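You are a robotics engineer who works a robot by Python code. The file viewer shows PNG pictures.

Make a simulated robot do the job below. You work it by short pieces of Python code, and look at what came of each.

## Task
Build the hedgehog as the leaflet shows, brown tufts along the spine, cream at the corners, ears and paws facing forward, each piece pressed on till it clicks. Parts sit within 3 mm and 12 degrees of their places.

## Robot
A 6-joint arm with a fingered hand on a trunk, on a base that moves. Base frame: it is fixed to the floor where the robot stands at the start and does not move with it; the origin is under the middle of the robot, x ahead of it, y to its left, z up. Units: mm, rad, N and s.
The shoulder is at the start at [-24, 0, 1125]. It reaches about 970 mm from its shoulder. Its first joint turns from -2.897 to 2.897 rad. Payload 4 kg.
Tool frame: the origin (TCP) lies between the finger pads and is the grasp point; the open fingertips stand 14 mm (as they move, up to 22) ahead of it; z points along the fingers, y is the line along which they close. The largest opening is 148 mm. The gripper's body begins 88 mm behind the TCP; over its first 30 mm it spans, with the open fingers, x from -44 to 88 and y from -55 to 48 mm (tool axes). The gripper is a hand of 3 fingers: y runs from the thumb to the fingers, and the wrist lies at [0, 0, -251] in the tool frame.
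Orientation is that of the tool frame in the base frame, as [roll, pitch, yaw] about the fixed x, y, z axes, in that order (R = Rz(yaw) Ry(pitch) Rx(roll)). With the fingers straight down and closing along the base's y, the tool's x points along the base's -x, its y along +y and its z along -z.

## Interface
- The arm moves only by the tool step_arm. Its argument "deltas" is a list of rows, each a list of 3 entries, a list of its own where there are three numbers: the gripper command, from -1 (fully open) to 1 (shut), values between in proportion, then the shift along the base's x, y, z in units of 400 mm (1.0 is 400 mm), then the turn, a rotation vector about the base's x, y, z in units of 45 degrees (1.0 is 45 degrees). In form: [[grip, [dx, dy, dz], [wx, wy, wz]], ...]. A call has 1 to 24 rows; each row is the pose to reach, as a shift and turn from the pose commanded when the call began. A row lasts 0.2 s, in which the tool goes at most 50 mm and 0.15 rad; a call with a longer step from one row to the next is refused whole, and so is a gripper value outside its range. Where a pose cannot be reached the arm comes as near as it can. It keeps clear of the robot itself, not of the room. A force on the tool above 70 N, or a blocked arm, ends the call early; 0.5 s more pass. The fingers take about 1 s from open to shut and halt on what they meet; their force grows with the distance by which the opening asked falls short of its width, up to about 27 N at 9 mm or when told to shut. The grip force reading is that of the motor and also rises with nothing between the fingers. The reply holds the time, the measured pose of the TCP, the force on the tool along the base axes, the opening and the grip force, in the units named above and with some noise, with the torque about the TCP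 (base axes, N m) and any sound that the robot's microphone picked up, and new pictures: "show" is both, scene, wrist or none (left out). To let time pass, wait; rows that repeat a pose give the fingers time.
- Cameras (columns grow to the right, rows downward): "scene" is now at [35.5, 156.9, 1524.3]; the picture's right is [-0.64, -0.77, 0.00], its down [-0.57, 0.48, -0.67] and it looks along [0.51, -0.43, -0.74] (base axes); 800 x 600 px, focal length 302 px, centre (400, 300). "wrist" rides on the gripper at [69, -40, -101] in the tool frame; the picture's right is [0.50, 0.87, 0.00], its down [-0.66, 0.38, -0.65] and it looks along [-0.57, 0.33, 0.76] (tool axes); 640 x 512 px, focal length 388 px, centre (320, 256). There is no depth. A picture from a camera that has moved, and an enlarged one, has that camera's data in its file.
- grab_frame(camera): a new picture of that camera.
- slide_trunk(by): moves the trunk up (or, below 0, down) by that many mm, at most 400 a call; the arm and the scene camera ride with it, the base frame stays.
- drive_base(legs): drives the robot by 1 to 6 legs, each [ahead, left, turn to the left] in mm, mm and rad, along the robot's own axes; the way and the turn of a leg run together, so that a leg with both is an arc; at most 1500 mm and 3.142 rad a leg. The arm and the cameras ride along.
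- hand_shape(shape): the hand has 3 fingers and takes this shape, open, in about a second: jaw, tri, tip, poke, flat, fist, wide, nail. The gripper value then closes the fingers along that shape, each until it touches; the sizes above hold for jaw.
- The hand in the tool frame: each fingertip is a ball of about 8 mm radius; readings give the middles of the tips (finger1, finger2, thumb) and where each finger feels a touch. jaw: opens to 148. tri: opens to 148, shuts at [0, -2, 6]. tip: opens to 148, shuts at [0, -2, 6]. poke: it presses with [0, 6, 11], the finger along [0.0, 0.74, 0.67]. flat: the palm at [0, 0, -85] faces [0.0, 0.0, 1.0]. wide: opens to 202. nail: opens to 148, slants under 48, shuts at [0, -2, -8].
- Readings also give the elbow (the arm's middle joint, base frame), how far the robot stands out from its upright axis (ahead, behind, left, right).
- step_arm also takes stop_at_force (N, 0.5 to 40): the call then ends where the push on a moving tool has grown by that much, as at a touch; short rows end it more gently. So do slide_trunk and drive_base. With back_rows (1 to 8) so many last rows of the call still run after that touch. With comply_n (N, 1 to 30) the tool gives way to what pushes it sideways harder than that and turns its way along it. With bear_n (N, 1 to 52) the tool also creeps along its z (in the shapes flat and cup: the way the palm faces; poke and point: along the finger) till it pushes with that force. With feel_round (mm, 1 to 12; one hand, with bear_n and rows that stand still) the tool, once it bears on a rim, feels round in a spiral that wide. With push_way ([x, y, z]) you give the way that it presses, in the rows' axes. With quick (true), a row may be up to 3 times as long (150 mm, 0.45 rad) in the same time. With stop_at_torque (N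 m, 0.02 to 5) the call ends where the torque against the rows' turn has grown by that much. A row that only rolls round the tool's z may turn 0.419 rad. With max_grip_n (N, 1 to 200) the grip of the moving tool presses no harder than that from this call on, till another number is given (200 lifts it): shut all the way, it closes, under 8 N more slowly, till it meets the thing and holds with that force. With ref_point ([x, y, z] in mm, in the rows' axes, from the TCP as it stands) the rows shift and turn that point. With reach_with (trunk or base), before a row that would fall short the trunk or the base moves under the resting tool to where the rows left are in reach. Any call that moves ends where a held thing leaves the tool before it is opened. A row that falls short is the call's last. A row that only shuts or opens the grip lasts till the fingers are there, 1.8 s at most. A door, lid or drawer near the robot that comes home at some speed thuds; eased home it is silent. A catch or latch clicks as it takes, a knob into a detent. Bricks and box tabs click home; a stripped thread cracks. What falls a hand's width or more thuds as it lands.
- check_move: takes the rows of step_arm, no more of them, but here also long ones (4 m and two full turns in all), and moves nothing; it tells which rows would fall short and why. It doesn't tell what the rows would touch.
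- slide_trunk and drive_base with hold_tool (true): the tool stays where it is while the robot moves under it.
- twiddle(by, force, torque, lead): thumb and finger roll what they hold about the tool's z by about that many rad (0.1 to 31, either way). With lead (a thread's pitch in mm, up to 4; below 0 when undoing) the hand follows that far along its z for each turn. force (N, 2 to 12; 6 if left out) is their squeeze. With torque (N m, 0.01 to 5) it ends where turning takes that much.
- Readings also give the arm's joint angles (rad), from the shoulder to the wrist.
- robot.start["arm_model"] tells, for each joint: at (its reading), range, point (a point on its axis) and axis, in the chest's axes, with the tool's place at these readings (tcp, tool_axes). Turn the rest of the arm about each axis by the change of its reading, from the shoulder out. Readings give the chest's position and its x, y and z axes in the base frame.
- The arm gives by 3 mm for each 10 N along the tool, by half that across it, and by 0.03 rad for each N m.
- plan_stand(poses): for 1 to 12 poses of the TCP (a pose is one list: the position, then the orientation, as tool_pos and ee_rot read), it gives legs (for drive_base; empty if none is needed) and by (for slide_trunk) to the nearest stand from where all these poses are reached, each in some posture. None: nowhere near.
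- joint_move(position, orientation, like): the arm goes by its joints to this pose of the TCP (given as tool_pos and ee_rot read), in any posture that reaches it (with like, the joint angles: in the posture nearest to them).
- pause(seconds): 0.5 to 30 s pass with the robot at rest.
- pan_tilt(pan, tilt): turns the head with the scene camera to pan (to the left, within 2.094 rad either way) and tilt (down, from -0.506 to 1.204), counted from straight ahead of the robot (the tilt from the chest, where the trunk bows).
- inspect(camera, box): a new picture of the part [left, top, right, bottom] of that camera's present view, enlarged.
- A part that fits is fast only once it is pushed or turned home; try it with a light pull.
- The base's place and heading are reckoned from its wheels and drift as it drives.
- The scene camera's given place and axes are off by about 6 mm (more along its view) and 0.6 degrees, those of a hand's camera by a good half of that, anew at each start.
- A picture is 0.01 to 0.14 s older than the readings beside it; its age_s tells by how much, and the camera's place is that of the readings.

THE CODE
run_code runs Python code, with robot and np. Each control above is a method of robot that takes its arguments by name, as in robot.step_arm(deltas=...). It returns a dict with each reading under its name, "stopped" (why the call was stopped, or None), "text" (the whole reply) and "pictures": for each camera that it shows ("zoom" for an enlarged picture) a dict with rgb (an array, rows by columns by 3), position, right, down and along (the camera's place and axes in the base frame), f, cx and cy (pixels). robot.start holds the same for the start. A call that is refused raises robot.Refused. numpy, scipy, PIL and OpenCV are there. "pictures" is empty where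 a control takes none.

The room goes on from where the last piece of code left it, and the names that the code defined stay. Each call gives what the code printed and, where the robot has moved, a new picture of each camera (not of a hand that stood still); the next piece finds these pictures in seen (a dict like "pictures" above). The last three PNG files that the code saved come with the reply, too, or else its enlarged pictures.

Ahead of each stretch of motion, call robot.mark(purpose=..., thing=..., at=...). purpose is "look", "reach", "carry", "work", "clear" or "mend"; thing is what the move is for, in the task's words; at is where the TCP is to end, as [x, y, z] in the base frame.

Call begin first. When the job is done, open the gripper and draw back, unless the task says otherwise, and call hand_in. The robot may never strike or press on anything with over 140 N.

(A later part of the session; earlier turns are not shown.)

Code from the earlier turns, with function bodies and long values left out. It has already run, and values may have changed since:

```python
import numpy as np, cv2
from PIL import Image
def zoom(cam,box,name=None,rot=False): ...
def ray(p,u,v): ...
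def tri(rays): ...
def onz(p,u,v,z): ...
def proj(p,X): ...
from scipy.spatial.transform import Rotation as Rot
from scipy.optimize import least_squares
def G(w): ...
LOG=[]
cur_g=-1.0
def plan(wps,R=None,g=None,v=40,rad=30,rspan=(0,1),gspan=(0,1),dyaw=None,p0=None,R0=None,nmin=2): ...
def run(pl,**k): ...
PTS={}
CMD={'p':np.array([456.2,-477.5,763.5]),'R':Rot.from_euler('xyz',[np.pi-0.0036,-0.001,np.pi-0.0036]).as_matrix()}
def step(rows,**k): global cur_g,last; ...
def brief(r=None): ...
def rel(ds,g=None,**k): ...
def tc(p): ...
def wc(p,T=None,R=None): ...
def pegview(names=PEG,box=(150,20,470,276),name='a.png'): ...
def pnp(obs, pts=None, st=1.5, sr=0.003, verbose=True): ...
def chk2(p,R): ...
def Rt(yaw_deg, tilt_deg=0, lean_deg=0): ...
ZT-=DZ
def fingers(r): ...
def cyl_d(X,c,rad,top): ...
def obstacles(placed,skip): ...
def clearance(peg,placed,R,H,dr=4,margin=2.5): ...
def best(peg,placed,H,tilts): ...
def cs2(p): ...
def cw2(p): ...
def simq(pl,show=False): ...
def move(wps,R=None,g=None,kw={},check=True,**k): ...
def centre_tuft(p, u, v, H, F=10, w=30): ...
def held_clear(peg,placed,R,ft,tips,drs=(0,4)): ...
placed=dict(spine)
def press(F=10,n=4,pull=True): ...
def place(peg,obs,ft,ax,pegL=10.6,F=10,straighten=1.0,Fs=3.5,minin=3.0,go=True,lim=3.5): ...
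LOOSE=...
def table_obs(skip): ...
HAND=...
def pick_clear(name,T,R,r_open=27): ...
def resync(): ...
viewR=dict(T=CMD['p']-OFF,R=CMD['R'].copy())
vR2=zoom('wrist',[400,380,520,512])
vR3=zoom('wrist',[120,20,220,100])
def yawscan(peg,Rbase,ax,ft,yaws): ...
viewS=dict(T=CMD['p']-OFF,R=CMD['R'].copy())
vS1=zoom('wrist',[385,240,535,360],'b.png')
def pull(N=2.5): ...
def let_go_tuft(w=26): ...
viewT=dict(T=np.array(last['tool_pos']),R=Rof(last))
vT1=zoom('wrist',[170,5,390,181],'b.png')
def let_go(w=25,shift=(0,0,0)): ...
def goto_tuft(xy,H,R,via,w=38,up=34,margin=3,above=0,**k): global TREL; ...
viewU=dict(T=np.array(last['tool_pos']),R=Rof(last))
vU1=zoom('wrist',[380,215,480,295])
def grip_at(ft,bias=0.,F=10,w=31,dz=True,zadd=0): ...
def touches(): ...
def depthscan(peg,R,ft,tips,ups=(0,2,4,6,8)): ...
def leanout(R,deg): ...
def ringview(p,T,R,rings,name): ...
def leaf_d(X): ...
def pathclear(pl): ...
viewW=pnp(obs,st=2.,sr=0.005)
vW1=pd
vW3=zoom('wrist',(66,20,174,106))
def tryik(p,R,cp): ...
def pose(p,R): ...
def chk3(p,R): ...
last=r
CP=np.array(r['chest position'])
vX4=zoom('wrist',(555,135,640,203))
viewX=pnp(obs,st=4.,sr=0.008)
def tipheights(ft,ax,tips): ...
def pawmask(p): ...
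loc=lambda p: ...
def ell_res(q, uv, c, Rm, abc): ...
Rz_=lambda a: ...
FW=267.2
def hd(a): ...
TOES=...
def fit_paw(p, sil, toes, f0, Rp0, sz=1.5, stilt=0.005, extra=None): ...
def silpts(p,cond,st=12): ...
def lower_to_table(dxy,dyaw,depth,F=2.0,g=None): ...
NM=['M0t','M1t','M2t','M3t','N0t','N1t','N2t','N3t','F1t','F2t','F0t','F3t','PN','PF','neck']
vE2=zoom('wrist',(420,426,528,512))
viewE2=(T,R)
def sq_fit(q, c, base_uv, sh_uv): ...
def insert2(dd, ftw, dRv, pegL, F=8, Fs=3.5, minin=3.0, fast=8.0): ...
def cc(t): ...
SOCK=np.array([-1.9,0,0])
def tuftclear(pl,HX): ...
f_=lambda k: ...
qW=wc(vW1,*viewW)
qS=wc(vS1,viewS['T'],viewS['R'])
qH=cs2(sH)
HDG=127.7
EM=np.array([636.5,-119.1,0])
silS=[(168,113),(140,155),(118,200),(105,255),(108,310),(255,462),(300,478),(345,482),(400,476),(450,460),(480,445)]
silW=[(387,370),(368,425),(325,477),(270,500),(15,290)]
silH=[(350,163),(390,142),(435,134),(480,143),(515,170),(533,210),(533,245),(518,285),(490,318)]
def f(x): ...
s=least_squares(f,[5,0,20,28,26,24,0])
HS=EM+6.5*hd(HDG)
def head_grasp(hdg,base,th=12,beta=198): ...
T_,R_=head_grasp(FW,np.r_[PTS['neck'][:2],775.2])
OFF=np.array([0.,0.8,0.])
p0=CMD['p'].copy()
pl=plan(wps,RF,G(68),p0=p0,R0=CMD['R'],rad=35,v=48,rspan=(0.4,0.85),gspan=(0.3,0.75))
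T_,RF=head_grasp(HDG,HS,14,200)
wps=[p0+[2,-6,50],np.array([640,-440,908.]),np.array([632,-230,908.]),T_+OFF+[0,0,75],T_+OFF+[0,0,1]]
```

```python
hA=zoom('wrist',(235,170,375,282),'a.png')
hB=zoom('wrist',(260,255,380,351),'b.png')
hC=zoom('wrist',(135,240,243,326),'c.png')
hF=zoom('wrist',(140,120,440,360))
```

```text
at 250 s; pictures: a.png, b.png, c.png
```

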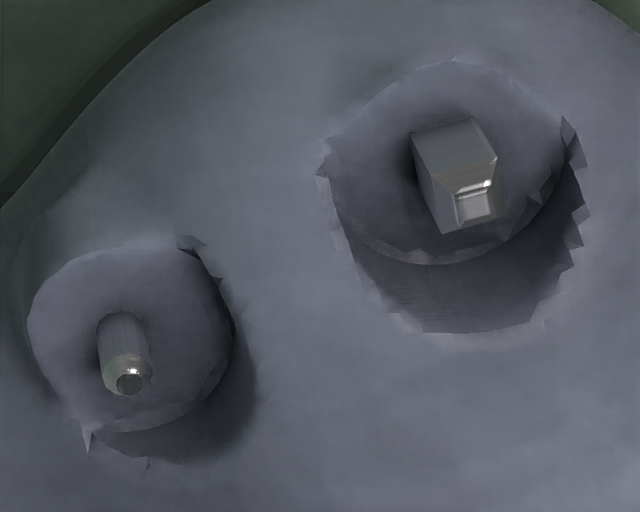

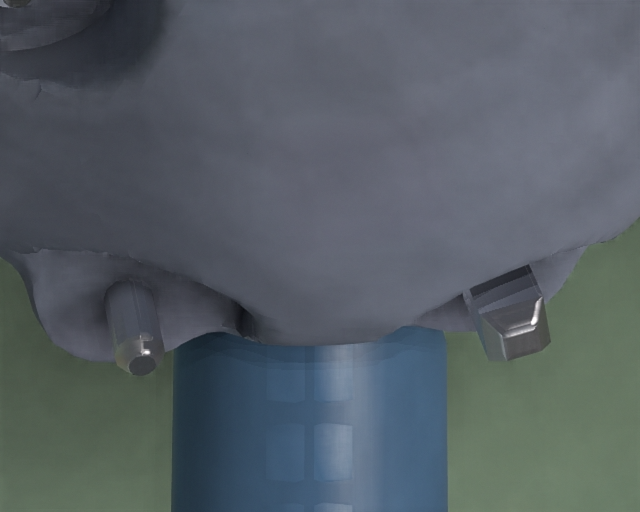

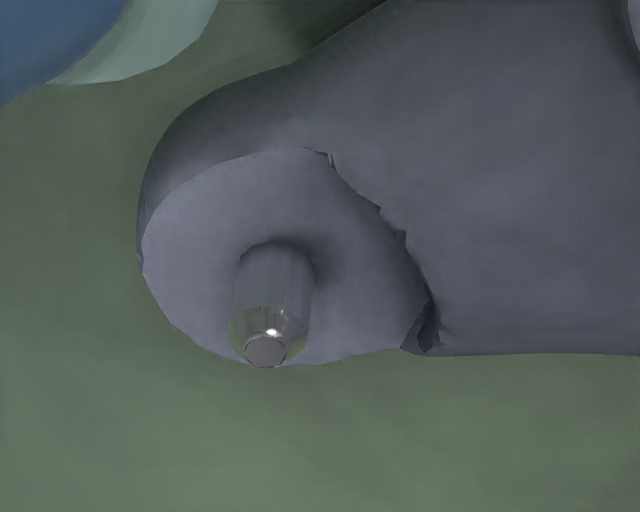

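```python
T0=CMD['p']-OFF;R0=CMD['R']
V={'H':[(hA,'earR',(475,206)),(hA,'eyeR',(130,384)),(hB,'eyeL',(141,365)),(hB,'earL',(523,344)),(hC,'nose',(266,351))],
   'W':[(vW1,'nose',(478,219)),(vW1,'eyeL',(385,268)),(vW1,'earL',(267,325)),(vW1,'eyeR',(390,410))],
   'S':[(vS1,'eyeL',(303,386)),(vS1,'earL',(180,432))]}
VP={'H':(T0,R0),'W':viewW,'S':(viewS['T'],viewS['R'])}
def hmodel(x): return {'earL':np.array([-6.5,x[0],x[1]]),'earR':np.array([-6.5,-x[0],x[1]]),'eyeL':np.array([x[2],x[3],x[4]]),'eyeR':np.array([x[2],-x[3],x[4]]),'nose':np.array([x[5],0,x[6]])}
def f(x):
    M=hmodel(x);c=np.r_[x[7:9],ZT];Rh=Rz_(x[9]);out=[]
    for i,k in enumerate('HWS'):
        dT=x[10+6*i:13+6*i];dr=x[13+6*i:16+6*i]
        for p,n,uv in V[k]: out+=list((proj(wc(p,VP[k][0]+dT,Rot.from_rotvec(dr).as_matrix()@VP[k][1]),c+Rh@M[n])-uv)/2)
        out+=list(dT/(1.5 if k=='H' else 0.8))+list(dr/0.004)
    for n,uv in {'nose':(246,443),'eyeL':(363,314),'earL':(449,225),'eyeR':(263,290),'earR':(305,191)}.items():
        out+=list((proj(qH,c+Rh@M[n]+x[28:31])-uv)/1.5)
    return np.r_[out,x[28:31]/2]
s=least_squares(f,np.r_[18.9,40.2,15.7,13.3,39.6,44.3,30.2,HS[:2],np.radians(HDG),np.zeros(21)],x_scale='jac');x=s.x
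print(x[:10],np.degrees(x[9]),x[10:16],s.fun.round(1))
HPEG=hmodel(x);HS=np.r_[x[7:9],ZT];HDG=np.degrees(x[9]);TH=T0+x[10:13];RH=Rot.from_rotvec(x[13:16]).as_matrix()@R0
T_,RF=head_grasp(HDG,HS,14,200);print('correction',T_-TH)
for nm,p,uv in (('earR',hA,(452,152)),('eyeR',hA,(122,334)),('nose',hC,(276,272))):
    c=HS+Rz_(x[9])@HPEG[nm];o,d=ray(wc(p,TH,RH),*uv);t=((c[:2]-o[:2])@d[:2])/(d[:2]@d[:2]);print(nm,'seat',(o+t*d)[2]-ZT,(o+t*d-c)[:2])
```

```text
[  19.55   41.15   15.66   13.47   40.23   44.73   31.15  633.09 -113.64    2.23] 127.91285330060704 [ 0.69  0.19 -1.63  0.   -0.    0.  ] [ 0.1 -0.2 -0.7  0.4  0.2  0.2 -0.  -0.4  0.3 -0.   0.5  0.1 -1.1  0.1 -0.   0.8  0.4  0.1 -0.2  0.9  0.4 -1.6 -0.4  0.7  0.   0.3  0.5  1.   0.1 -0.7 -0.1
 -0.3 -0.   0.3 -0.3 -0.4  0.1 -0.1 -0.1 -0.2  0.2  0.7  0.2  0.5 -1.  -0.3  0.4 -0.2  0.2 -0.7  0.1 -0.1 -0.1]
correction [-0.13  0.13  0.63]
earR seat 34.3184121857945 [ 0.23 -0.17]
eyeR seat 34.423130461957044 [ 0.04 -0.07]
nose seat 24.445912363596108 [-0.02  0.08]
at 250 s; pictures: none, as the robot has not moved
```

```python
OFF=CMD['p']-TH
z=[0,0,0]
r=step([[G(60),z,z],[G(54),z,z],[1.0,z,z]],max_grip_n=9);brief()
r=rel([[0,0,3],[0,0,8],[0,0,10]]);brief()
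pa=zoom('wrist',(150,160,390,352),'a.png')
```

```text
clock=251.8 | tool_pos=[633.5, -112.4, 763.8] | ee_rot=[3.016, -0.208, -0.026] | wrist_force=[0.7, 0.7, 0.5] | moment=[0.0, 0.0, 0.03] | gripper_width=51.2 | finger_force=9.3 | fingertips=[[28.5, 15.2, 4.8], [-28.0, 15.6, 5.3], [-0.1, -32.0, 5.1]] | joint angles=[-0.675, 0.888, 0.0, 1.176, -0.45, 0.899, 2.557]
   stopped: None {'mean force': [-0.15, -0.03, -0.15], 'touch': [[22.1, 14.3, 5.8], [-23.0, 14.4, 4.6], [-1.7, -26.4, 5.5]]}
clock=252.9 | tool_pos=[632.8, -113.3, 773.7] | ee_rot=[3.016, -0.208, -0.026] | wrist_force=[-0.6, -0.4, -0.8] | moment=[0.02, -0.02, 0.03] | gripper_width=51.1 | finger_force=9.3 | fingertips=[[28.5, 15.2, 4.8], [-28.0, 15.6, 5.3], [-0.1, -32.0, 5.1]] | joint angles=[-0.679, 0.871, 0.0, 1.178, -0.445, 0.915, 2.55]
   stopped: None {'touch': [[22.4, 14.2, 6.3], [-23.1, 14.3, 4.6], [-2.3, -26.7, 5.2]]}
at 253 s; pictures: scene, wrist, a.png
```

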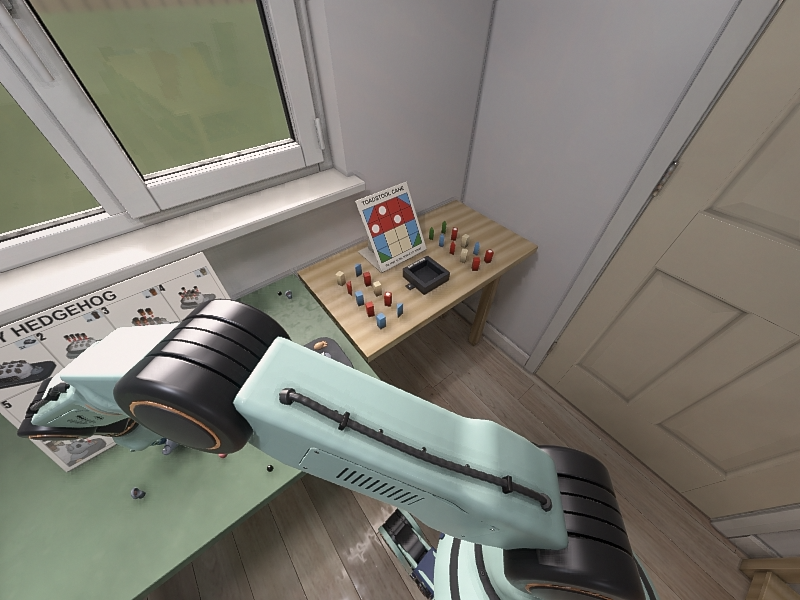

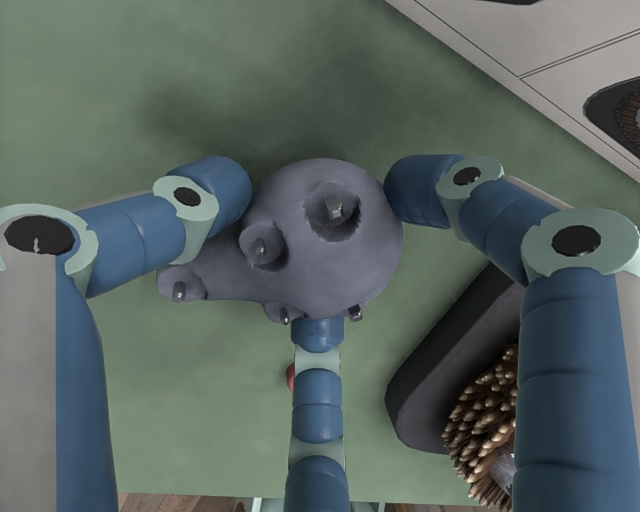

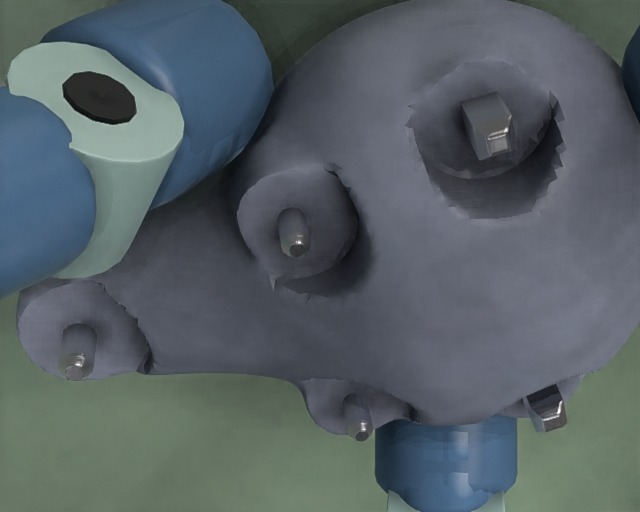

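```python
def fit_head(obs,f0,Rp0):
    def f(x):
        Rp=Rp0@Rot.from_rotvec(x[3:]).as_matrix()
        return np.r_[np.concatenate([(proj(tc(p),x[:3]+Rp@HPEG[n])-uv)/1.0 for p,d in obs for n,uv in d.items()]),(x[:3]-f0)/2,x[3:]/0.05]
    s=least_squares(f,np.r_[f0,0,0,0],x_scale=[1,1,1,.03,.03,.03]);x=s.x
    print('foot',x[:3],'exp',f0,'rot',np.degrees(x[3:]),'res',s.fun[:-6].round(1));return x[:3],Rp0@Rot.from_rotvec(x[3:]).as_matrix()
ft,Rp=fit_head([(pa,{'earR':(498,144),'eyeR':(296,249),'nose':(75,373),'eyeL':(361,435),'earL':(551,421)})],RH.T@(HS-TH),RH.T@Rz_(np.radians(HDG)))
tt=(np.array([[22.25,14.25,6.05],[-23.05,14.35,4.6],[-2,-26.55,5.35]])-ft)@Rp;print(tt,cc(tt))
tp=(np.array(last['fingertips'])-ft)@Rp;print(tp,cc(tp))
RP=Rz_(np.radians(FW))@Rp.T
rr=np.linalg.norm(np.array(last['fingertips'])[:,:2],axis=1);HX=np.vstack([fingers(rr[i])[i] for i in range(3)]+[HAND])
T_=np.r_[PTS['neck'][:2],775.2]-RP@ft;X=HX@RP.T+T_
print(sorted((round(float(cyl_d(X,c_,rad,top).min())-9,1),n) for n,c_,rad,top in obstacles(placed,''))[:3])
P_=PTS['neck']+OFF-RP@ft+[0,0,7];p0=CMD['p'].copy()
wps=[p0+[-5,-5,60],np.array([600,-215,915.]),np.array([585,-440,915.]),P_+[0,-8,45],P_]
HH=np.vstack([HX,ft+(np.array([[0,0,9],[12,0,9],[-12,0,9],[0,12,9],[0,-12,9],[45,0,20]]))@Rp.T])
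pl=plan(wps,RP,p0=p0,R0=CMD['R'],rad=40,v=45,rspan=(0.08,0.85));simq(pl);tuftclear(pl,HH);pathclear(pl);print([(p0+d).round(0).tolist() for g,d,_ in pl])
```

```text
foot [-6.24 -4.17 25.15] exp [-5.86 -3.24 25.03] rot [-0.04 -0.72  0.27] res [-0.3 -0.7  0.5  1.  -0.  -0.3 -0.3 -0.3  0.1  0.4]
[[-26.85  -7.91  27.06]
 [  1.51  26.42  18.65]
 [ 18.84 -16.17  17.16]] [-1.78  0.26 26.37]
[[-31.14 -11.91  29.75]
 [  3.48  30.91  17.06]
 [ 21.79 -21.14  17.11]] [-1.83 -0.2  31.56]
[(2.1, 'M3'), (5.3, 'N3'), (6.8, 'M3')]
rows 31 max err 0.0 min|q6| 0.67 q4 max 1.79 q7 -1.08 2.55 max step 0.26 end [ 0.03  0.45  0.    1.76  0.33  0.85 -1.08]
tufts [110, 111, 111, 111, 109, 101, 91, 76, 59, 44, 36, 33, 30, 27, 25, 23, 23, 22, 22, 25, 25, 33, 41, 36, 24, 16, 11, 6, 4, 3, 2]
leaflet [56, 59, 63, 67, 73, 79, 86, 93, 102, 112, 122, 132, 141, 148, 152, 156, 158, 158, 161, 166, 174, 181, 187, 186, 181, 176, 171, 167, 165, 163, 161]
[[633.0, -113.0, 776.0], [632.0, -114.0, 781.0], [632.0, -114.0, 788.0], [631.0, -115.0, 797.0], [630.0, -117.0, 808.0], [628.0, -121.0, 821.0], [626.0, -128.0, 835.0], [622.0, -138.0, 849.0], [618.0, -152.0, 862.0], [613.0, -168.0, 875.0], [609.0, -184.0, 889.0], [604.0, -201.0, 901.0], [601.0, -221.0, 910.0], [598.0, -242.0, 914.0], [597.0, -263.0, 915.0], [595.0, -285.0, 915.0], [594.0, -306.0, 915.0], [592.0, -328.0, 915.0], [591.0, -349.0, 915.0], [590.0, -371.0, 915.0], [588.0, -392.0, 915.0], [587.0, -414.0, 914.0], [585.0, -432.0, 909.0], [583.0, -439.0, 894.0], [583.0, -438.0, 878.0], [582.0, -436.0, 865.0], [582.0, -434.0, 854.0], [582.0, -433.0, 845.0], [582.0, -432.0, 838.0], [582.0, -431.0, 834.0], [582.0, -430.0, 831.0]]
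at 253 s; pictures: none, as the robot has not moved
```

```python
pl=plan(wps,RP,p0=p0,R0=CMD['R'],rad=40,v=45,rspan=(0.0,0.9));assert simq(pl);tuftclear(pl,HH);pathclear(pl)
robot.mark(purpose='carry',thing='head',at=[float(x) for x in P_-[0,0,28]])
r=run(pl);brief()
pa=zoom('wrist',(150,160,390,352),'b.png')
PTS['toeN']=np.r_[PTS['PN'][:2],757.4]+Rz_(np.radians(FW))@(TOES[0]-SOCK)
pn=pegview(NM+['toeN'],(0,0,640,512),'a.png')
```

```text
rows 26 max err 0.0 min|q6| 0.67 q4 max 1.8 q7 -1.08 2.54 max step 0.28 end [ 0.03  0.45  0.    1.76  0.33  0.85 -1.08]
tufts [110, 109, 105, 100, 91, 79, 64, 47, 35, 33, 30, 26, 25, 23, 22, 22, 25, 28, 39, 37, 24, 15, 9, 4, 3, 2]
leaflet [56, 59, 63, 69, 76, 85, 95, 107, 120, 133, 143, 150, 155, 159, 159, 163, 170, 180, 190, 191, 181, 175, 170, 166, 163, 161]
clock=258.9 | tool_pos=[584.9, -429.4, 830.7] | ee_rot=[3.006, -0.211, 2.4] | wrist_force=[0.3, -0.7, -1.1] | moment=[-0.01, 0.02, -0.01] | gripper_width=51.1 | finger_force=8.8 | fingertips=[[27.5, 16.4, 5.1], [-28.0, 15.6, 5.3], [-0.1, -32.0, 5.1]] | joint angles=[0.024, 0.454, 0.0, 1.752, 0.335, 0.845, -1.07]
   stopped: None {'touch': [[22.3, 14.2, 5.8], [-22.9, 13.3, 5.6], [-2.4, -26.5, 4.9]]}
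at 259 s; pictures: scene, wrist, b.png, a.png
```

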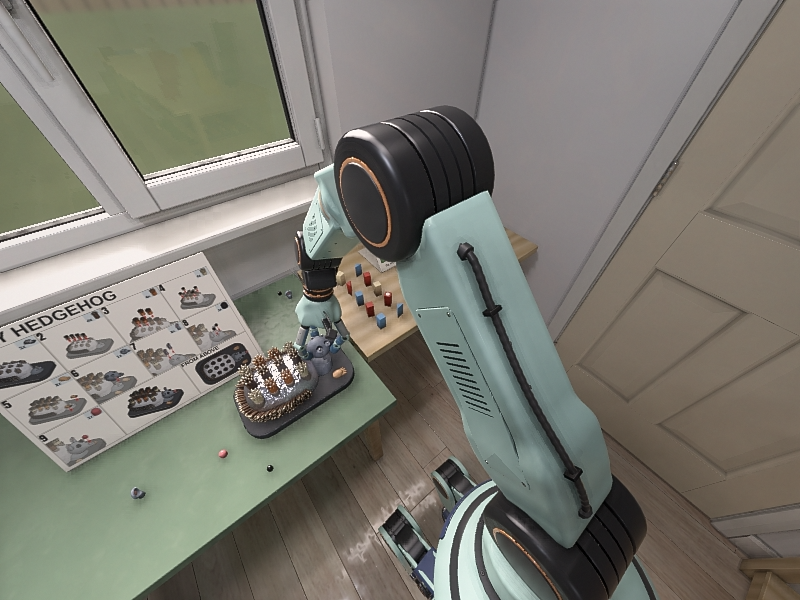

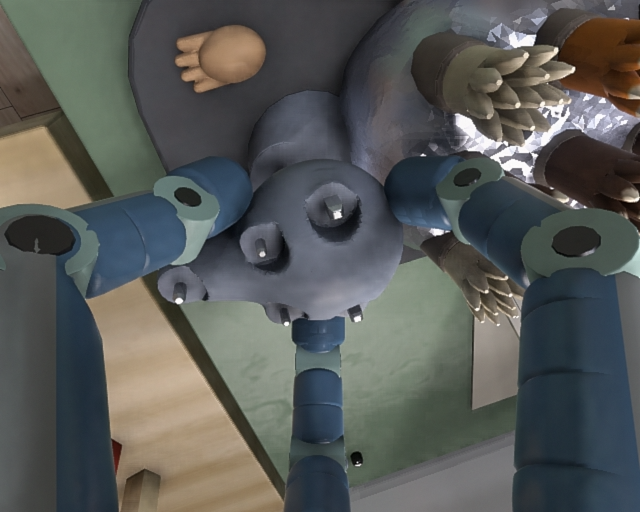

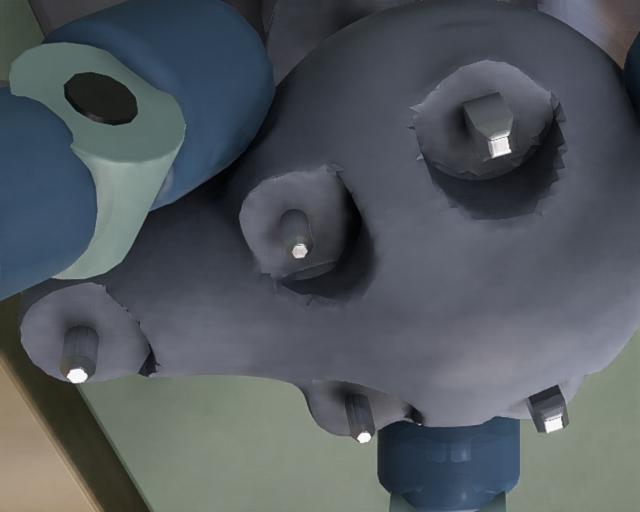

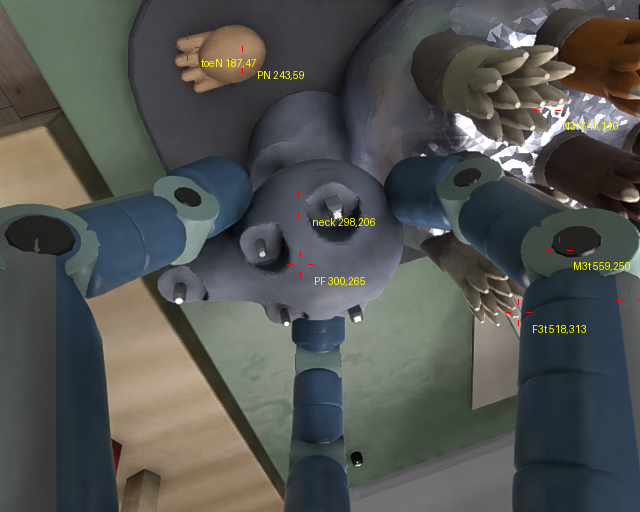

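```python
for i in range(4): PTS['toeN%d'%i]=np.r_[PTS['PN'][:2],757.4]+Rz_(np.radians(FW))@(TOES[i]-SOCK);PTS['toeF%d'%i]=np.r_[PTS['PF'][:2],757.4]+Rz_(np.radians(FW))@(TOES[i]-SOCK)
p1=pegview(['toeN0','toeN1','toeN2','toeN3'],(165,12,273,98),'a.png')
p2=pegview(['N3t','N2t'],(470,40,600,144),'b.png')
p3=pegview(['F3t'],(440,250,548,336),'c.png')
```

```text
at 259 s; pictures: a.png, b.png, c.png
```

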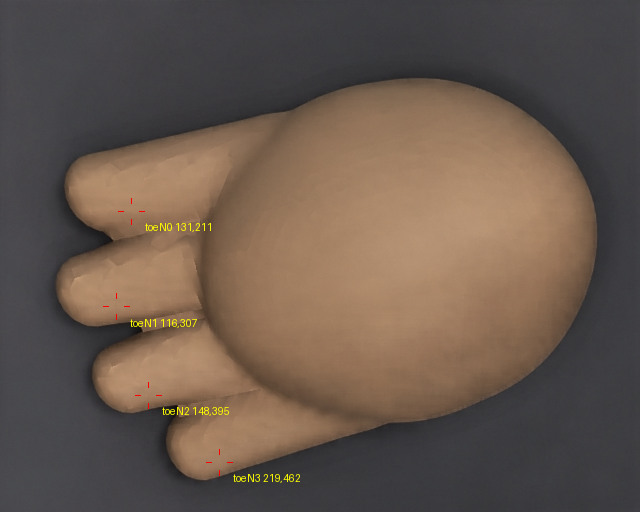

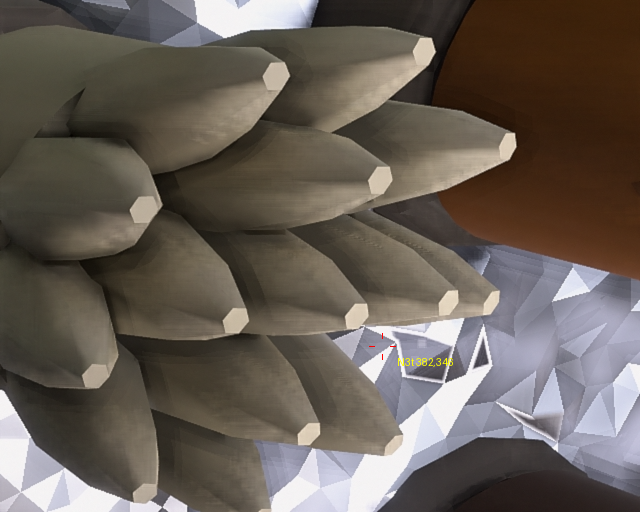

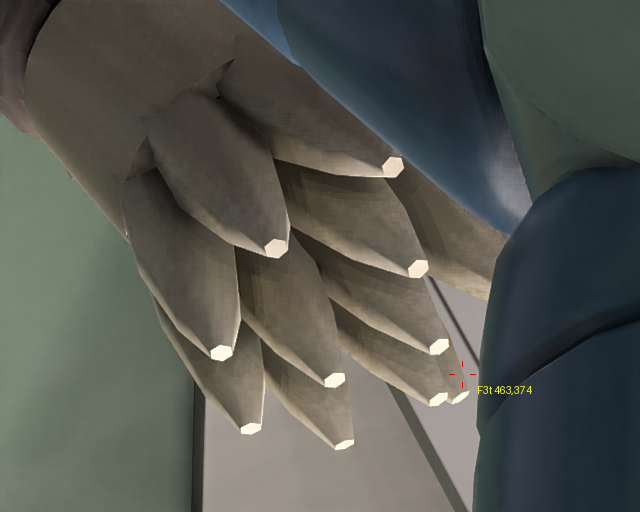

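```python
ft,Rp=fit_head([(pa,{'earR':(499,146),'eyeR':(300,250),'nose':(77,375),'eyeL':(363,437),'earL':(553,423)})],ft,Rp)
obs=[(p1,{'toeN0':(103,193),'toeN1':(92,290),'toeN2':(128,378),'toeN3':(201,445)}),(p2,{'N3t':(356,316)}),(p3,{'F3t':(438,346)})]
T,R=pnp(obs,st=2.,sr=0.005)
fs=ft+Rp@[-0.6,0,0];dd=PTS['neck']-(T+R@fs);Rw=R@Rp
print('heading',np.degrees(np.arctan2(Rw[1,0],Rw[0,0]))%360,'up',Rw[:,2],'to peg',dd,'OFF',CMD['p']-T)
# neck peg's heading from the earlier top view
qn=wc(vW3,*viewW);cs_=np.array([onz(qn,u,v,794.2) for u,v in [(250,262),(398,296),(391,433),(248,403)]]);print(cs_,cs_.mean(0),[round(np.degrees(np.arctan2(*(cs_[(i+1)%4]-cs_[i])[[1,0]]))%90,1) for i in range(4)])
```

```text
foot [-6.9  -3.68 25.29] exp [-6.24 -4.17 25.15] rot [ 0.5  -0.27 -0.16] res [ 0.7 -1.2 -0.5  1.3  0.6 -0.1 -0.4 -0.3 -0.5  0.4]
pnp dT [1.24 0.68 1.1 ] dR [ 3.96 -0.88 -1.77] res px [ 4.61 -0.06  0.91 -0.95 -2.48 -0.19 -3.63  0.02 -1.84  1.    2.5  -0.1 ]
heading 266.93477696725313 up [-0.01  0.    1.  ] to peg [-2.11 -1.33 -7.88] OFF [-1.93 -0.07  0.53]
[[ 578.56 -435.72  794.2 ]
 [ 578.92 -427.74  794.2 ]
 [ 586.87 -428.16  794.2 ]
 [ 586.49 -436.04  794.2 ]] [ 582.71 -431.92  794.2 ] [np.float64(87.4), np.float64(86.9), np.float64(87.2), np.float64(87.7)]
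at 259 s; pictures: none, as the robot has not moved
```

```python
dRv=Rot.from_matrix(Rz_(np.radians(FW))@Rw.T).as_rotvec()
h=insert2(dd,R@fs,dRv,21.1,F=12,Fs=5.0);print(h)
pa=zoom('wrist',(150,160,390,352),'b.png')
```

```text
clock=260.7 | tool_pos=[581.9, -431.8, 821.3] | ee_rot=[3.016, -0.221, 2.409] | wrist_force=[-0.1, -1.2, 0.7] | moment=[-0.06, 0.01, -0.04] | gripper_width=51.4 | finger_force=9.0 | fingertips=[[27.5, 16.4, 5.1], [-28.0, 15.6, 5.3], [-0.1, -32.0, 5.1]] | joint angles=[0.028, 0.476, 0.0, 1.751, 0.333, 0.84, -1.082]
   stopped: stopped in row 7: the force on the tool changed by as much as was asked; the commanded pose now lies on the row's line, as far along as the tool got {'touch': [[21.6, 13.4, 6.4], [-22.6, 15.1, 5.2], [-1.7, -26.0, 4.8]], 'stopped in row 7': "the force on the tool changed by as much as was asked; the commanded pose now lies on the row's line, as far along as the tool got"}
went 9.4 of 29.0
NOT IN
None
at 261 s; pictures: scene, wrist, b.png
```

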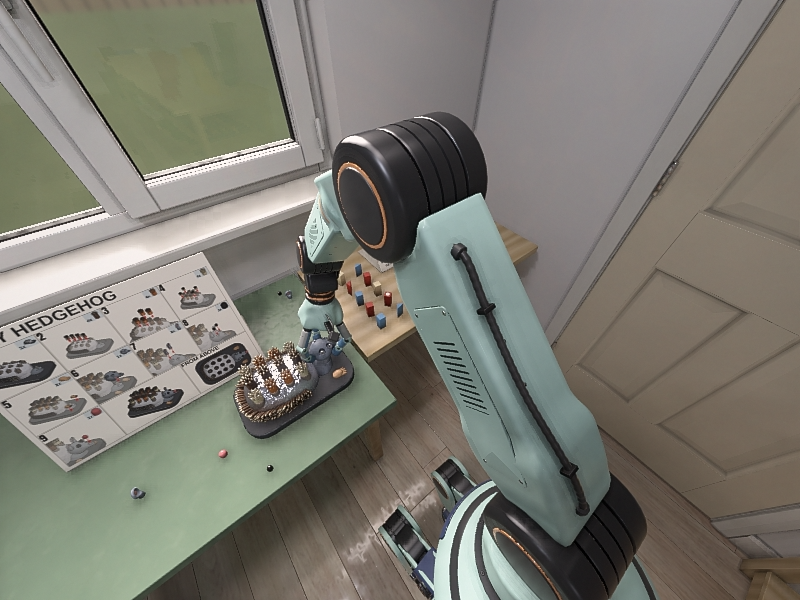

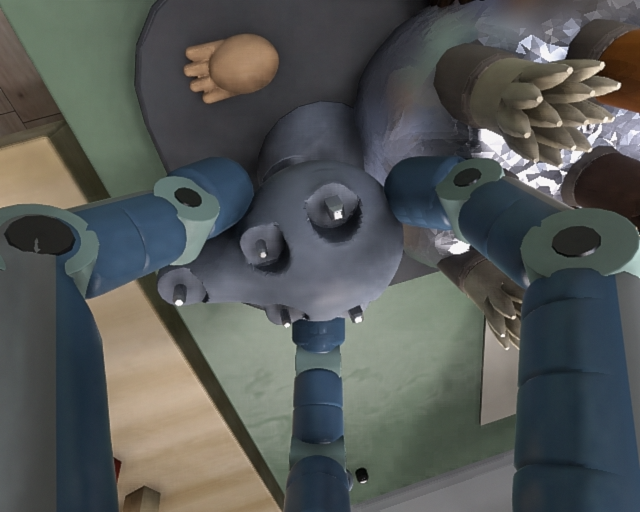

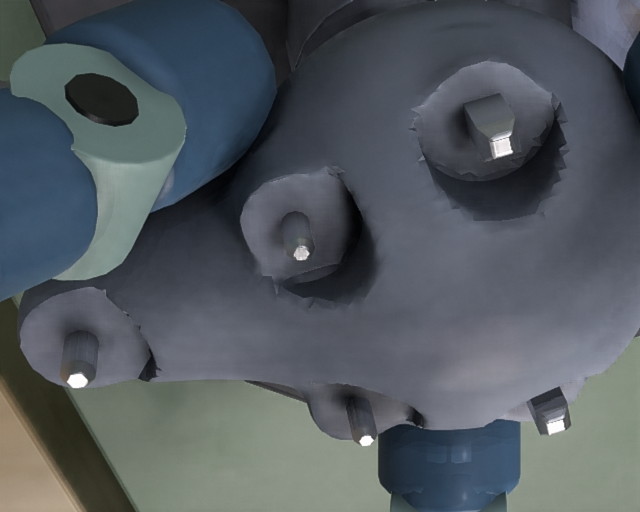

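```python
ft,Rp=fit_head([(pa,{'earR':(501,147),'eyeR':(301,253),'nose':(77,380),'eyeL':(366,440),'earL':(555,425)})],ft,Rp)
p1=pegview(['toeN0','toeN1','toeN2','toeN3'],(175,22,283,108),'a.png')
p2=pegview(['N3t','N2t'],(505,50,635,154),'b.png')
print(LOG[-1]['text'][:400])
```

```text
foot [-6.92 -3.76 24.77] exp [-6.9  -3.68 25.29] rot [ 0.07 -0.46  0.14] res [ 0.5 -1.1 -0.1  1.1  0.8 -0.  -1.3 -0.1 -0.   0.1]
clock: 260.7
tool_pos: [581.9, -431.8, 821.3]
ee_rot: [3.016, -0.221, 2.409]
wrist_force: [-0.1, -1.2, 0.7]
moment: [-0.06, 0.01, -0.04]
gripper_width: 51.4
finger_force: 9.0
shape: jaw
fingertips: [[27.5, 16.4, 5.1], [-28.0, 15.6, 5.3], [-0.1, -32.0, 5.1]]
touch: [[21.6, 13.4, 6.4], [-22.6, 15.1, 5.2], [-1.7, -26.0, 4.8]]
joint angles: [0.028, 0.476, 0.0, 1.751, 0.333, 0.84, -1.082]
elbow: [341.0
at 261 s; pictures: a.png, b.png
```

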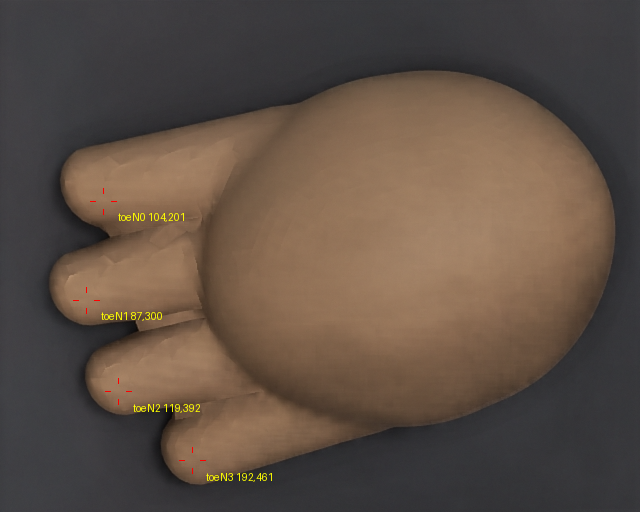

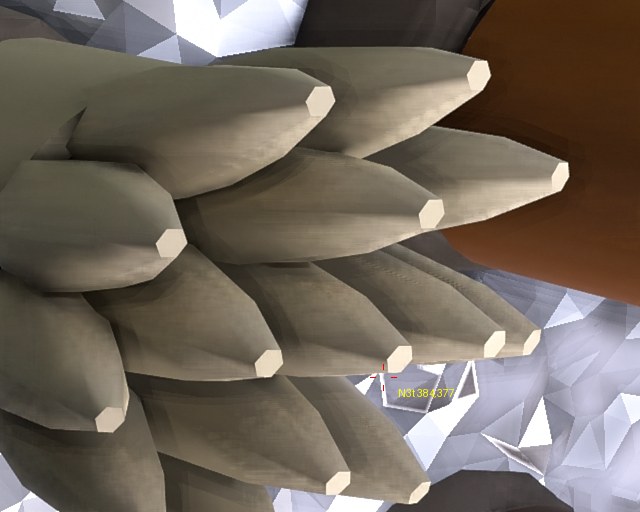

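```python
OFF=CMD['p']-(T+[dd[0],dd[1],-9.4])
T2,R2=pnp([(p1,{'toeN0':(101,188),'toeN1':(88,287),'toeN2':(123,378),'toeN3':(197,448)}),(p2,{'N3t':(399,359)})],st=1.,sr=0.004)
d2=PTS['neck']-(T2+R2@(ft+Rp@[-2.0,0,0]));print(d2,(R2@Rp)[:,2])
sh=np.array([d2[0]*0.7,d2[1],0]);assert np.linalg.norm(sh)<3
tgt=CMD['p']+sh;Rk=CMD['R'].copy();z0=last['tool_pos'][2]
robot.mark(purpose='work',thing='head',at=[float(x) for x in tgt-[0,0,20]])
rows=[[cur_g,list(map(float,(sh*k+[0,0,z])/400)),[0,0,0]] for k,z in [(.6,0.7),(1,0.4),(1,-1.5),(1,-4),(1,-7),(1,-10),(1,-13),(1,-16),(1,-18.5),(1,-21)]]
r=step(rows,stop_at_force=6.0);CMD['p'][:2]=tgt[:2];CMD['R']=Rk;brief();print('went',z0-r['tool_pos'][2])
pa=zoom('wrist',(150,160,390,352),'b.png')
```

```text
pnp dT [-0.36 -1.26 -1.63] dR [-1.44 -2.59 -4.01] res px [ 3.9  -0.68  0.2  -0.05 -2.08  0.76 -2.24  0.1  -0.15 -0.15]
[0.5  0.16 2.69] [-0.    0.01  1.  ]
clock=262.3 | tool_pos=[581.5, -431.4, 819.0] | ee_rot=[3.013, -0.219, 2.407] | wrist_force=[0.9, -1.6, -0.8] | moment=[-0.04, -0.04, -0.03] | gripper_width=50.9 | finger_force=8.5 | fingertips=[[26.7, 15.5, 6.0], [-28.0, 15.6, 5.3], [-0.1, -32.0, 5.1]] | joint angles=[0.028, 0.476, 0.0, 1.756, 0.333, 0.831, -1.084]
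   stopped: stopped in row 5: the force on the tool changed by as much as was asked; the commanded pose now lies on the row's line, as far along as the tool got {'touch': [[21.8, 13.5, 5.9], [-23.8, 13.4, 4.9], [-1.8, -27.3, 5.6]], 'stopped in row 5': "the force on the tool changed by as much as was asked; the commanded pose now lies on the row's line, as far along as the tool got"}
went 2.2999999999999545
at 262 s; pictures: scene, wrist, b.png
```

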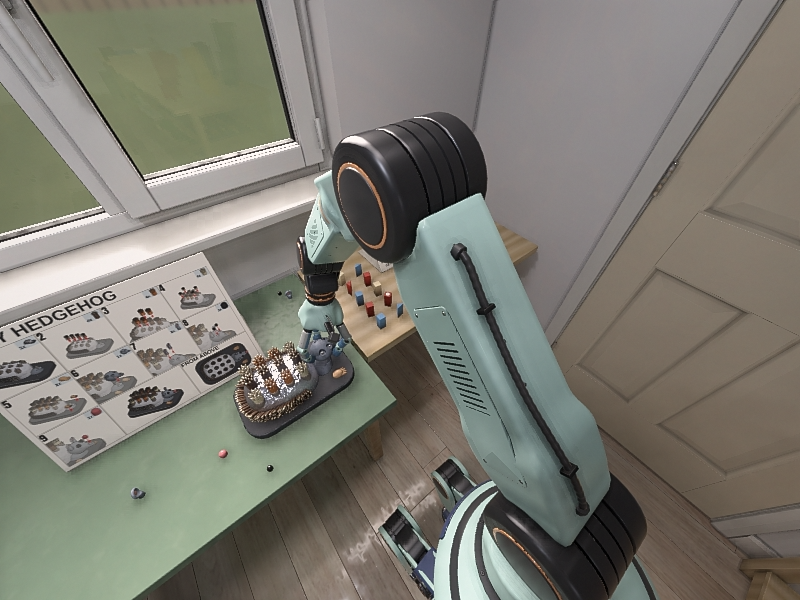

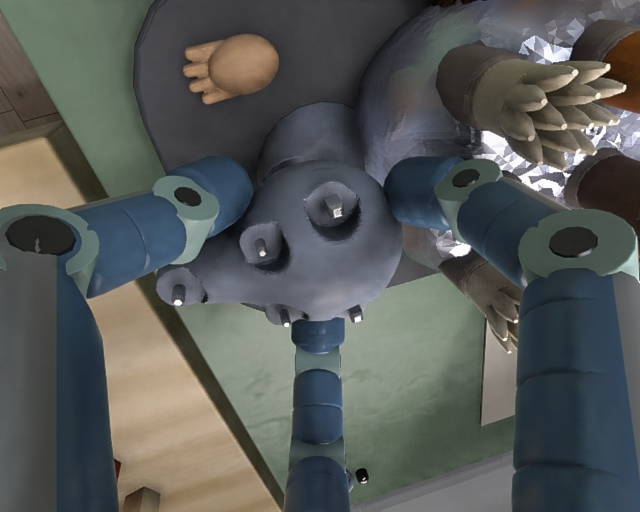

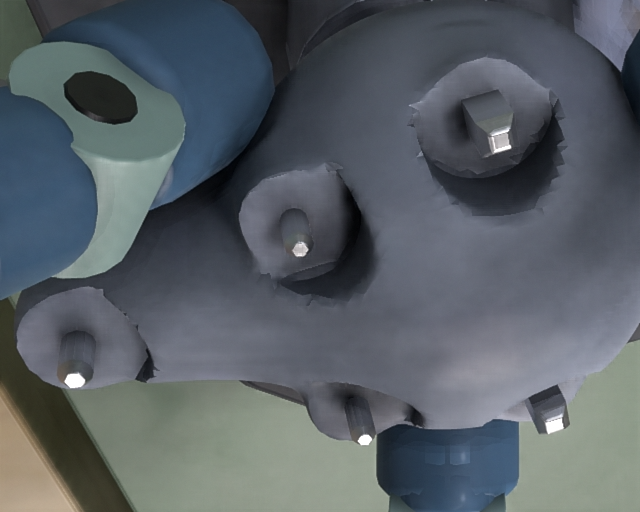

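```python
sh=np.array([0.7,-1.2,0]);tgt=CMD['p']+sh;Rk=CMD['R'].copy();z0=last['tool_pos'][2]
rows=[[cur_g,list(map(float,(sh*k+[0,0,z])/400)),[0,0,0]] for k,z in [(1,0.3),(1,-0.7),(1,-3),(1,-6),(1,-9),(1,-12),(1,-15),(1,-17.5),(1,-20)]]
r=step(rows,stop_at_force=7.0);CMD['p'][:2]=tgt[:2];CMD['R']=Rk;brief();print('went',z0-r['tool_pos'][2])
pa=zoom('wrist',(150,160,390,352),'b.png')
```

```text
clock=264.4 | tool_pos=[582.1, -433.2, 802.4] | ee_rot=[3.012, -0.228, 2.407] | wrist_force=[0.5, 0.3, 2.5] | moment=[0.06, 0.01, 0.01] | gripper_width=50.9 | finger_force=8.8 | fingertips=[[26.7, 15.5, 6.0], [-28.0, 15.6, 5.3], [-0.1, -32.0, 5.1]] | joint angles=[0.031, 0.513, 0.0, 1.749, 0.351, 0.812, -1.107]
   stopped: None {'touch': [[22.2, 14.1, 5.4], [-23.4, 14.3, 4.8], [-1.8, -27.4, 5.0]], 'heard': 'snap'}
went 16.600000000000023
at 264 s; pictures: scene, wrist, b.png
```

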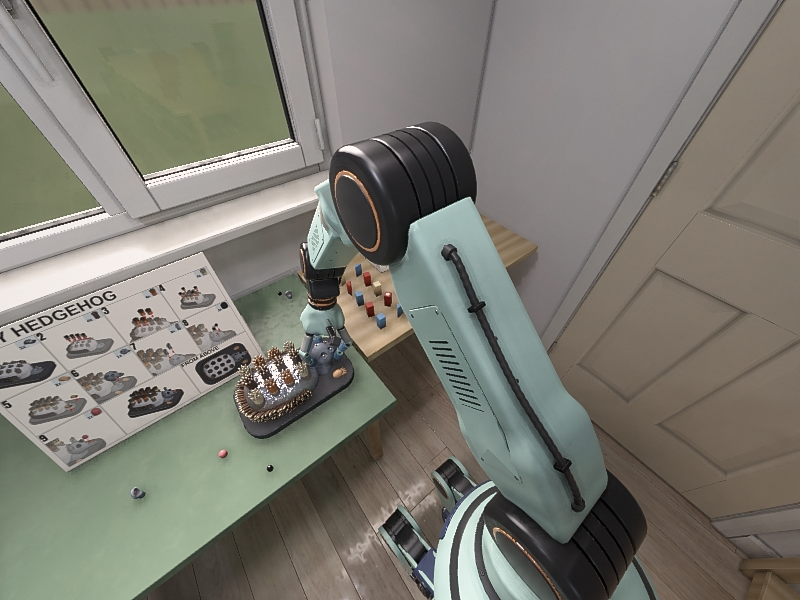

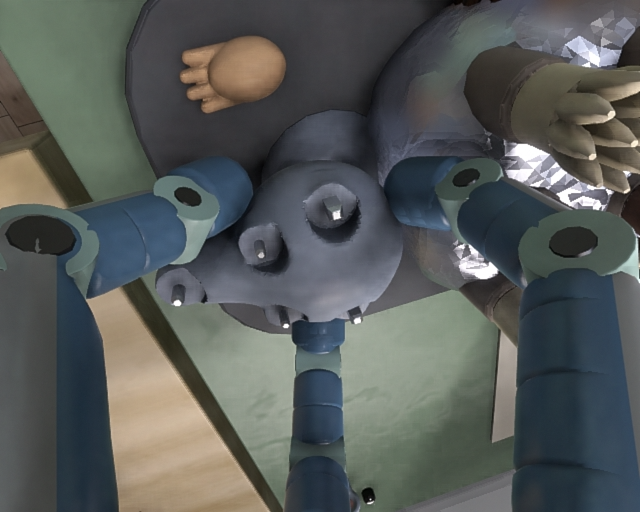

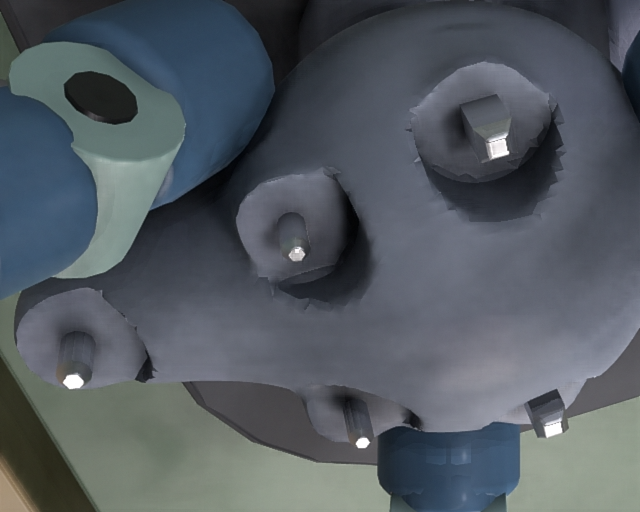

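```python
fz=pull(4.5)
if fz<-1.8:
    LOOSE.pop('head')
    let_go(59,(0.5,-2.0,0.3))
    pa=zoom('wrist',(150,160,390,352))
Image.fromarray(vT1['rgb']).save('a.png');Image.fromarray(vR2['rgb']).save('b.png');Image.fromarray(vU1['rgb']).save('c.png')
print(viewT,viewR,viewU)
```

```text
pull [1.8, -1.46, -1.95] [2.4, -1.7, -1.8] [583.2, -432.3, 802.4] None 50.5 None
clock=266.7 | tool_pos=[582.5, -434.3, 804.3] | ee_rot=[3.014, -0.227, 2.408] | wrist_force=[0.3, 0.1, -0.2] | moment=[0.0, 0.02, -0.01] | gripper_width=59.5 | finger_force=0.1 | fingertips=[[32.6, 18.9, 5.8], [-31.7, 19.1, 6.5], [-0.4, -37.1, 5.9]] | joint angles=[0.035, 0.51, 0.0, 1.749, 0.347, 0.817, -1.105]
{'T': array([619.2,   7.7, 762.4]), 'R': array([[-0.81,  0.31,  0.5 ],
       [ 0.39,  0.92,  0.07],
       [-0.44,  0.25, -0.86]])} {'T': array([ 482.72, -165.71,  762.54]), 'R': array([[-0.91,  0.05, -0.41],
       [-0.05,  0.97,  0.23],
       [ 0.41,  0.23, -0.88]])} {'T': array([ 805.3, -472.7,  761. ]), 'R': array([[-0.2 ,  0.86,  0.47],
       [ 0.82,  0.41, -0.4 ],
       [-0.54,  0.31, -0.78]])}
at 267 s; pictures: scene, wrist, a.png, b.png, c.png
```

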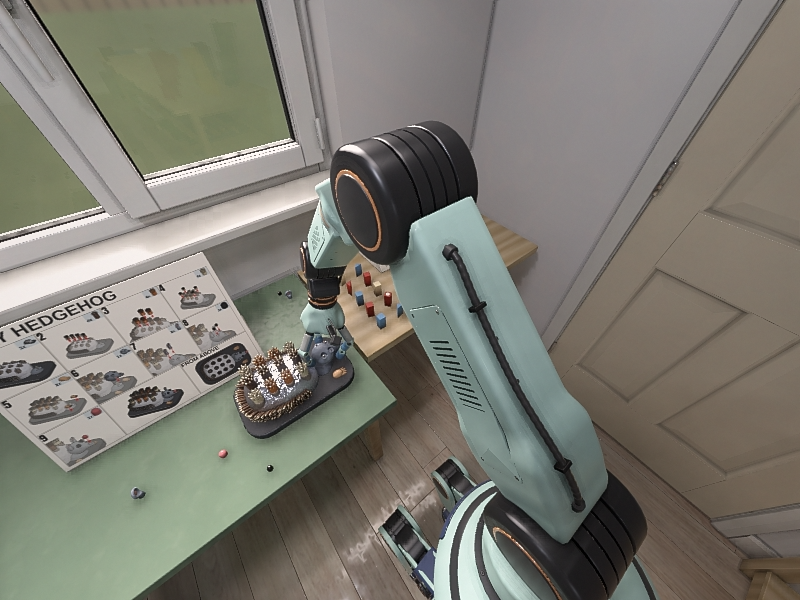

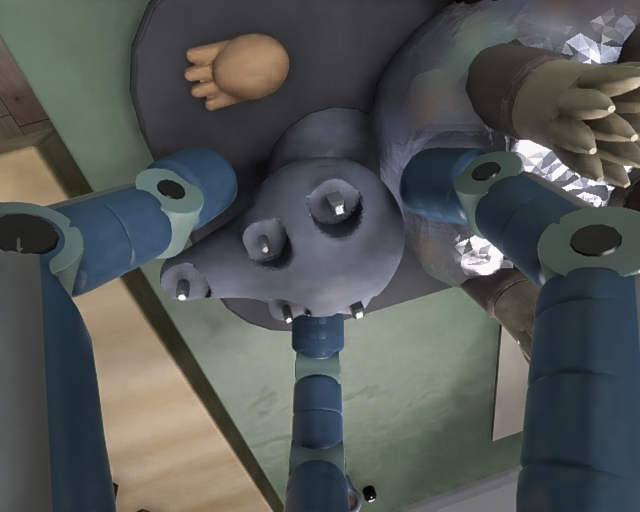

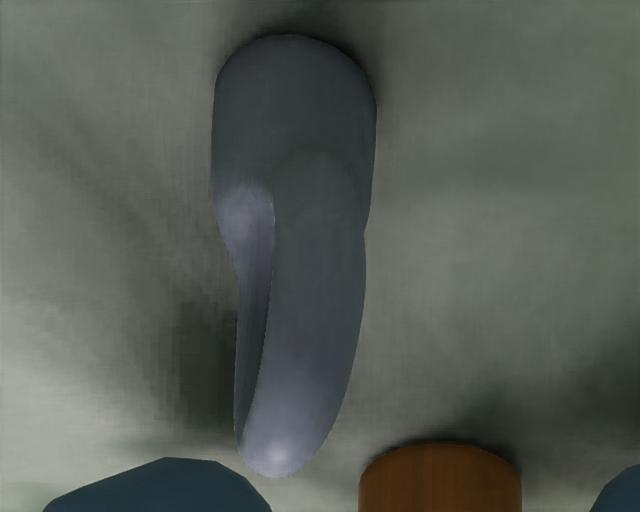

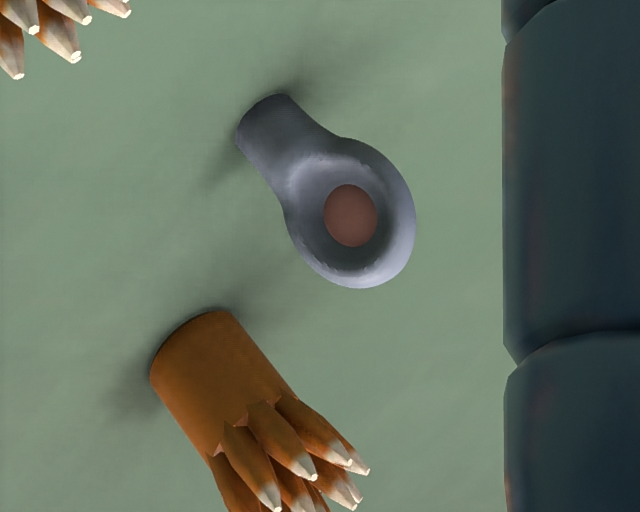

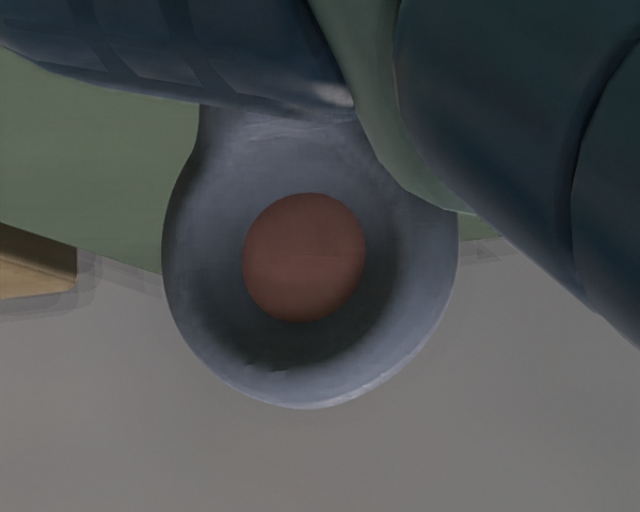

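```python
HO=np.r_[PTS['neck'][:2],775.2]+2.0*hd(FW)
for n in HPEG: PTS[n]=HO+Rz_(np.radians(FW))@HPEG[n]
print({n:PTS[n] for n in HPEG})
def earmask(p):
    a=p['rgb'].astype(int);m=((a[...,2]-a[...,1]>-7)|(a[...,0]-a[...,1]>5)).astype(np.uint8)
    m=cv2.morphologyEx(m,cv2.MORPH_OPEN,np.ones((5,5),np.uint8));return cv2.morphologyEx(m,cv2.MORPH_CLOSE,np.ones((7,7),np.uint8))
qT=wc(vT1,viewT['T'],viewT['R']);qR=wc(vR2,viewR['T'],viewR['R']);qX=wc(vX4,*viewX);qU=wc(vU1,viewU['T'],viewU['R'])
print(qT['position'],qR['position'],qX['position'],qU['position'])
print('pink',tri([ray(qR,350,215),ray(qX,445,275)]))
for q_,uvs in ((qT,[(232,56),(255,39),(287,33),(320,39),(350,58),(370,85)]),(qR,[(237,130),(246,110),(262,98),(282,94)]),(qX,[(270,262),(275,235),(293,209),(318,195)])):
    print([onz(q_,*uv,ZT+0.3)[:2].round(1).tolist() for uv in uvs])
Image.fromarray(vR3['rgb']).save('a.png');Image.fromarray(vE2['rgb']).save('b.png');print(viewE2)
sE=zoom('scene',(262,275,312,313),'c.png')
```

```text
{'earL': array([ 602.48, -428.49,  816.35]), 'earR': array([ 563.44, -426.58,  816.35]), 'eyeL': array([ 595.33, -450.33,  815.43]), 'eyeR': array([ 568.42, -449.01,  815.43]), 'nose': array([ 580.46, -478.7 ,  806.35])}
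[502.37  -7.23 804.75] [ 455.96 -229.85  866.63] [ 443.44 -410.78 1006.14] [ 712.16 -393.12  786.64]
pink (array([574.96,   4.92, 745.62]), [0.45576015070737097, 0.4557601507074825])
[[562.2, -13.7], [560.7, -12.1], [560.0, -10.0], [560.1, -7.8], [561.3, -5.7], [563.2, -4.2]]
[[567.5, -18.5], [563.5, -19.2], [560.9, -17.2], [559.8, -13.0]]
[[572.9, -16.9], [569.1, -17.6], [565.7, -15.7], [564.3, -11.7]]
(array([ 533.04, -431.31,  799.09]), array([[-0.49,  0.87, -0.01],
       [ 0.87,  0.49,  0.02],
       [ 0.02,  0.  , -1.  ]]))
at 267 s; pictures: a.png, b.png, c.png
```

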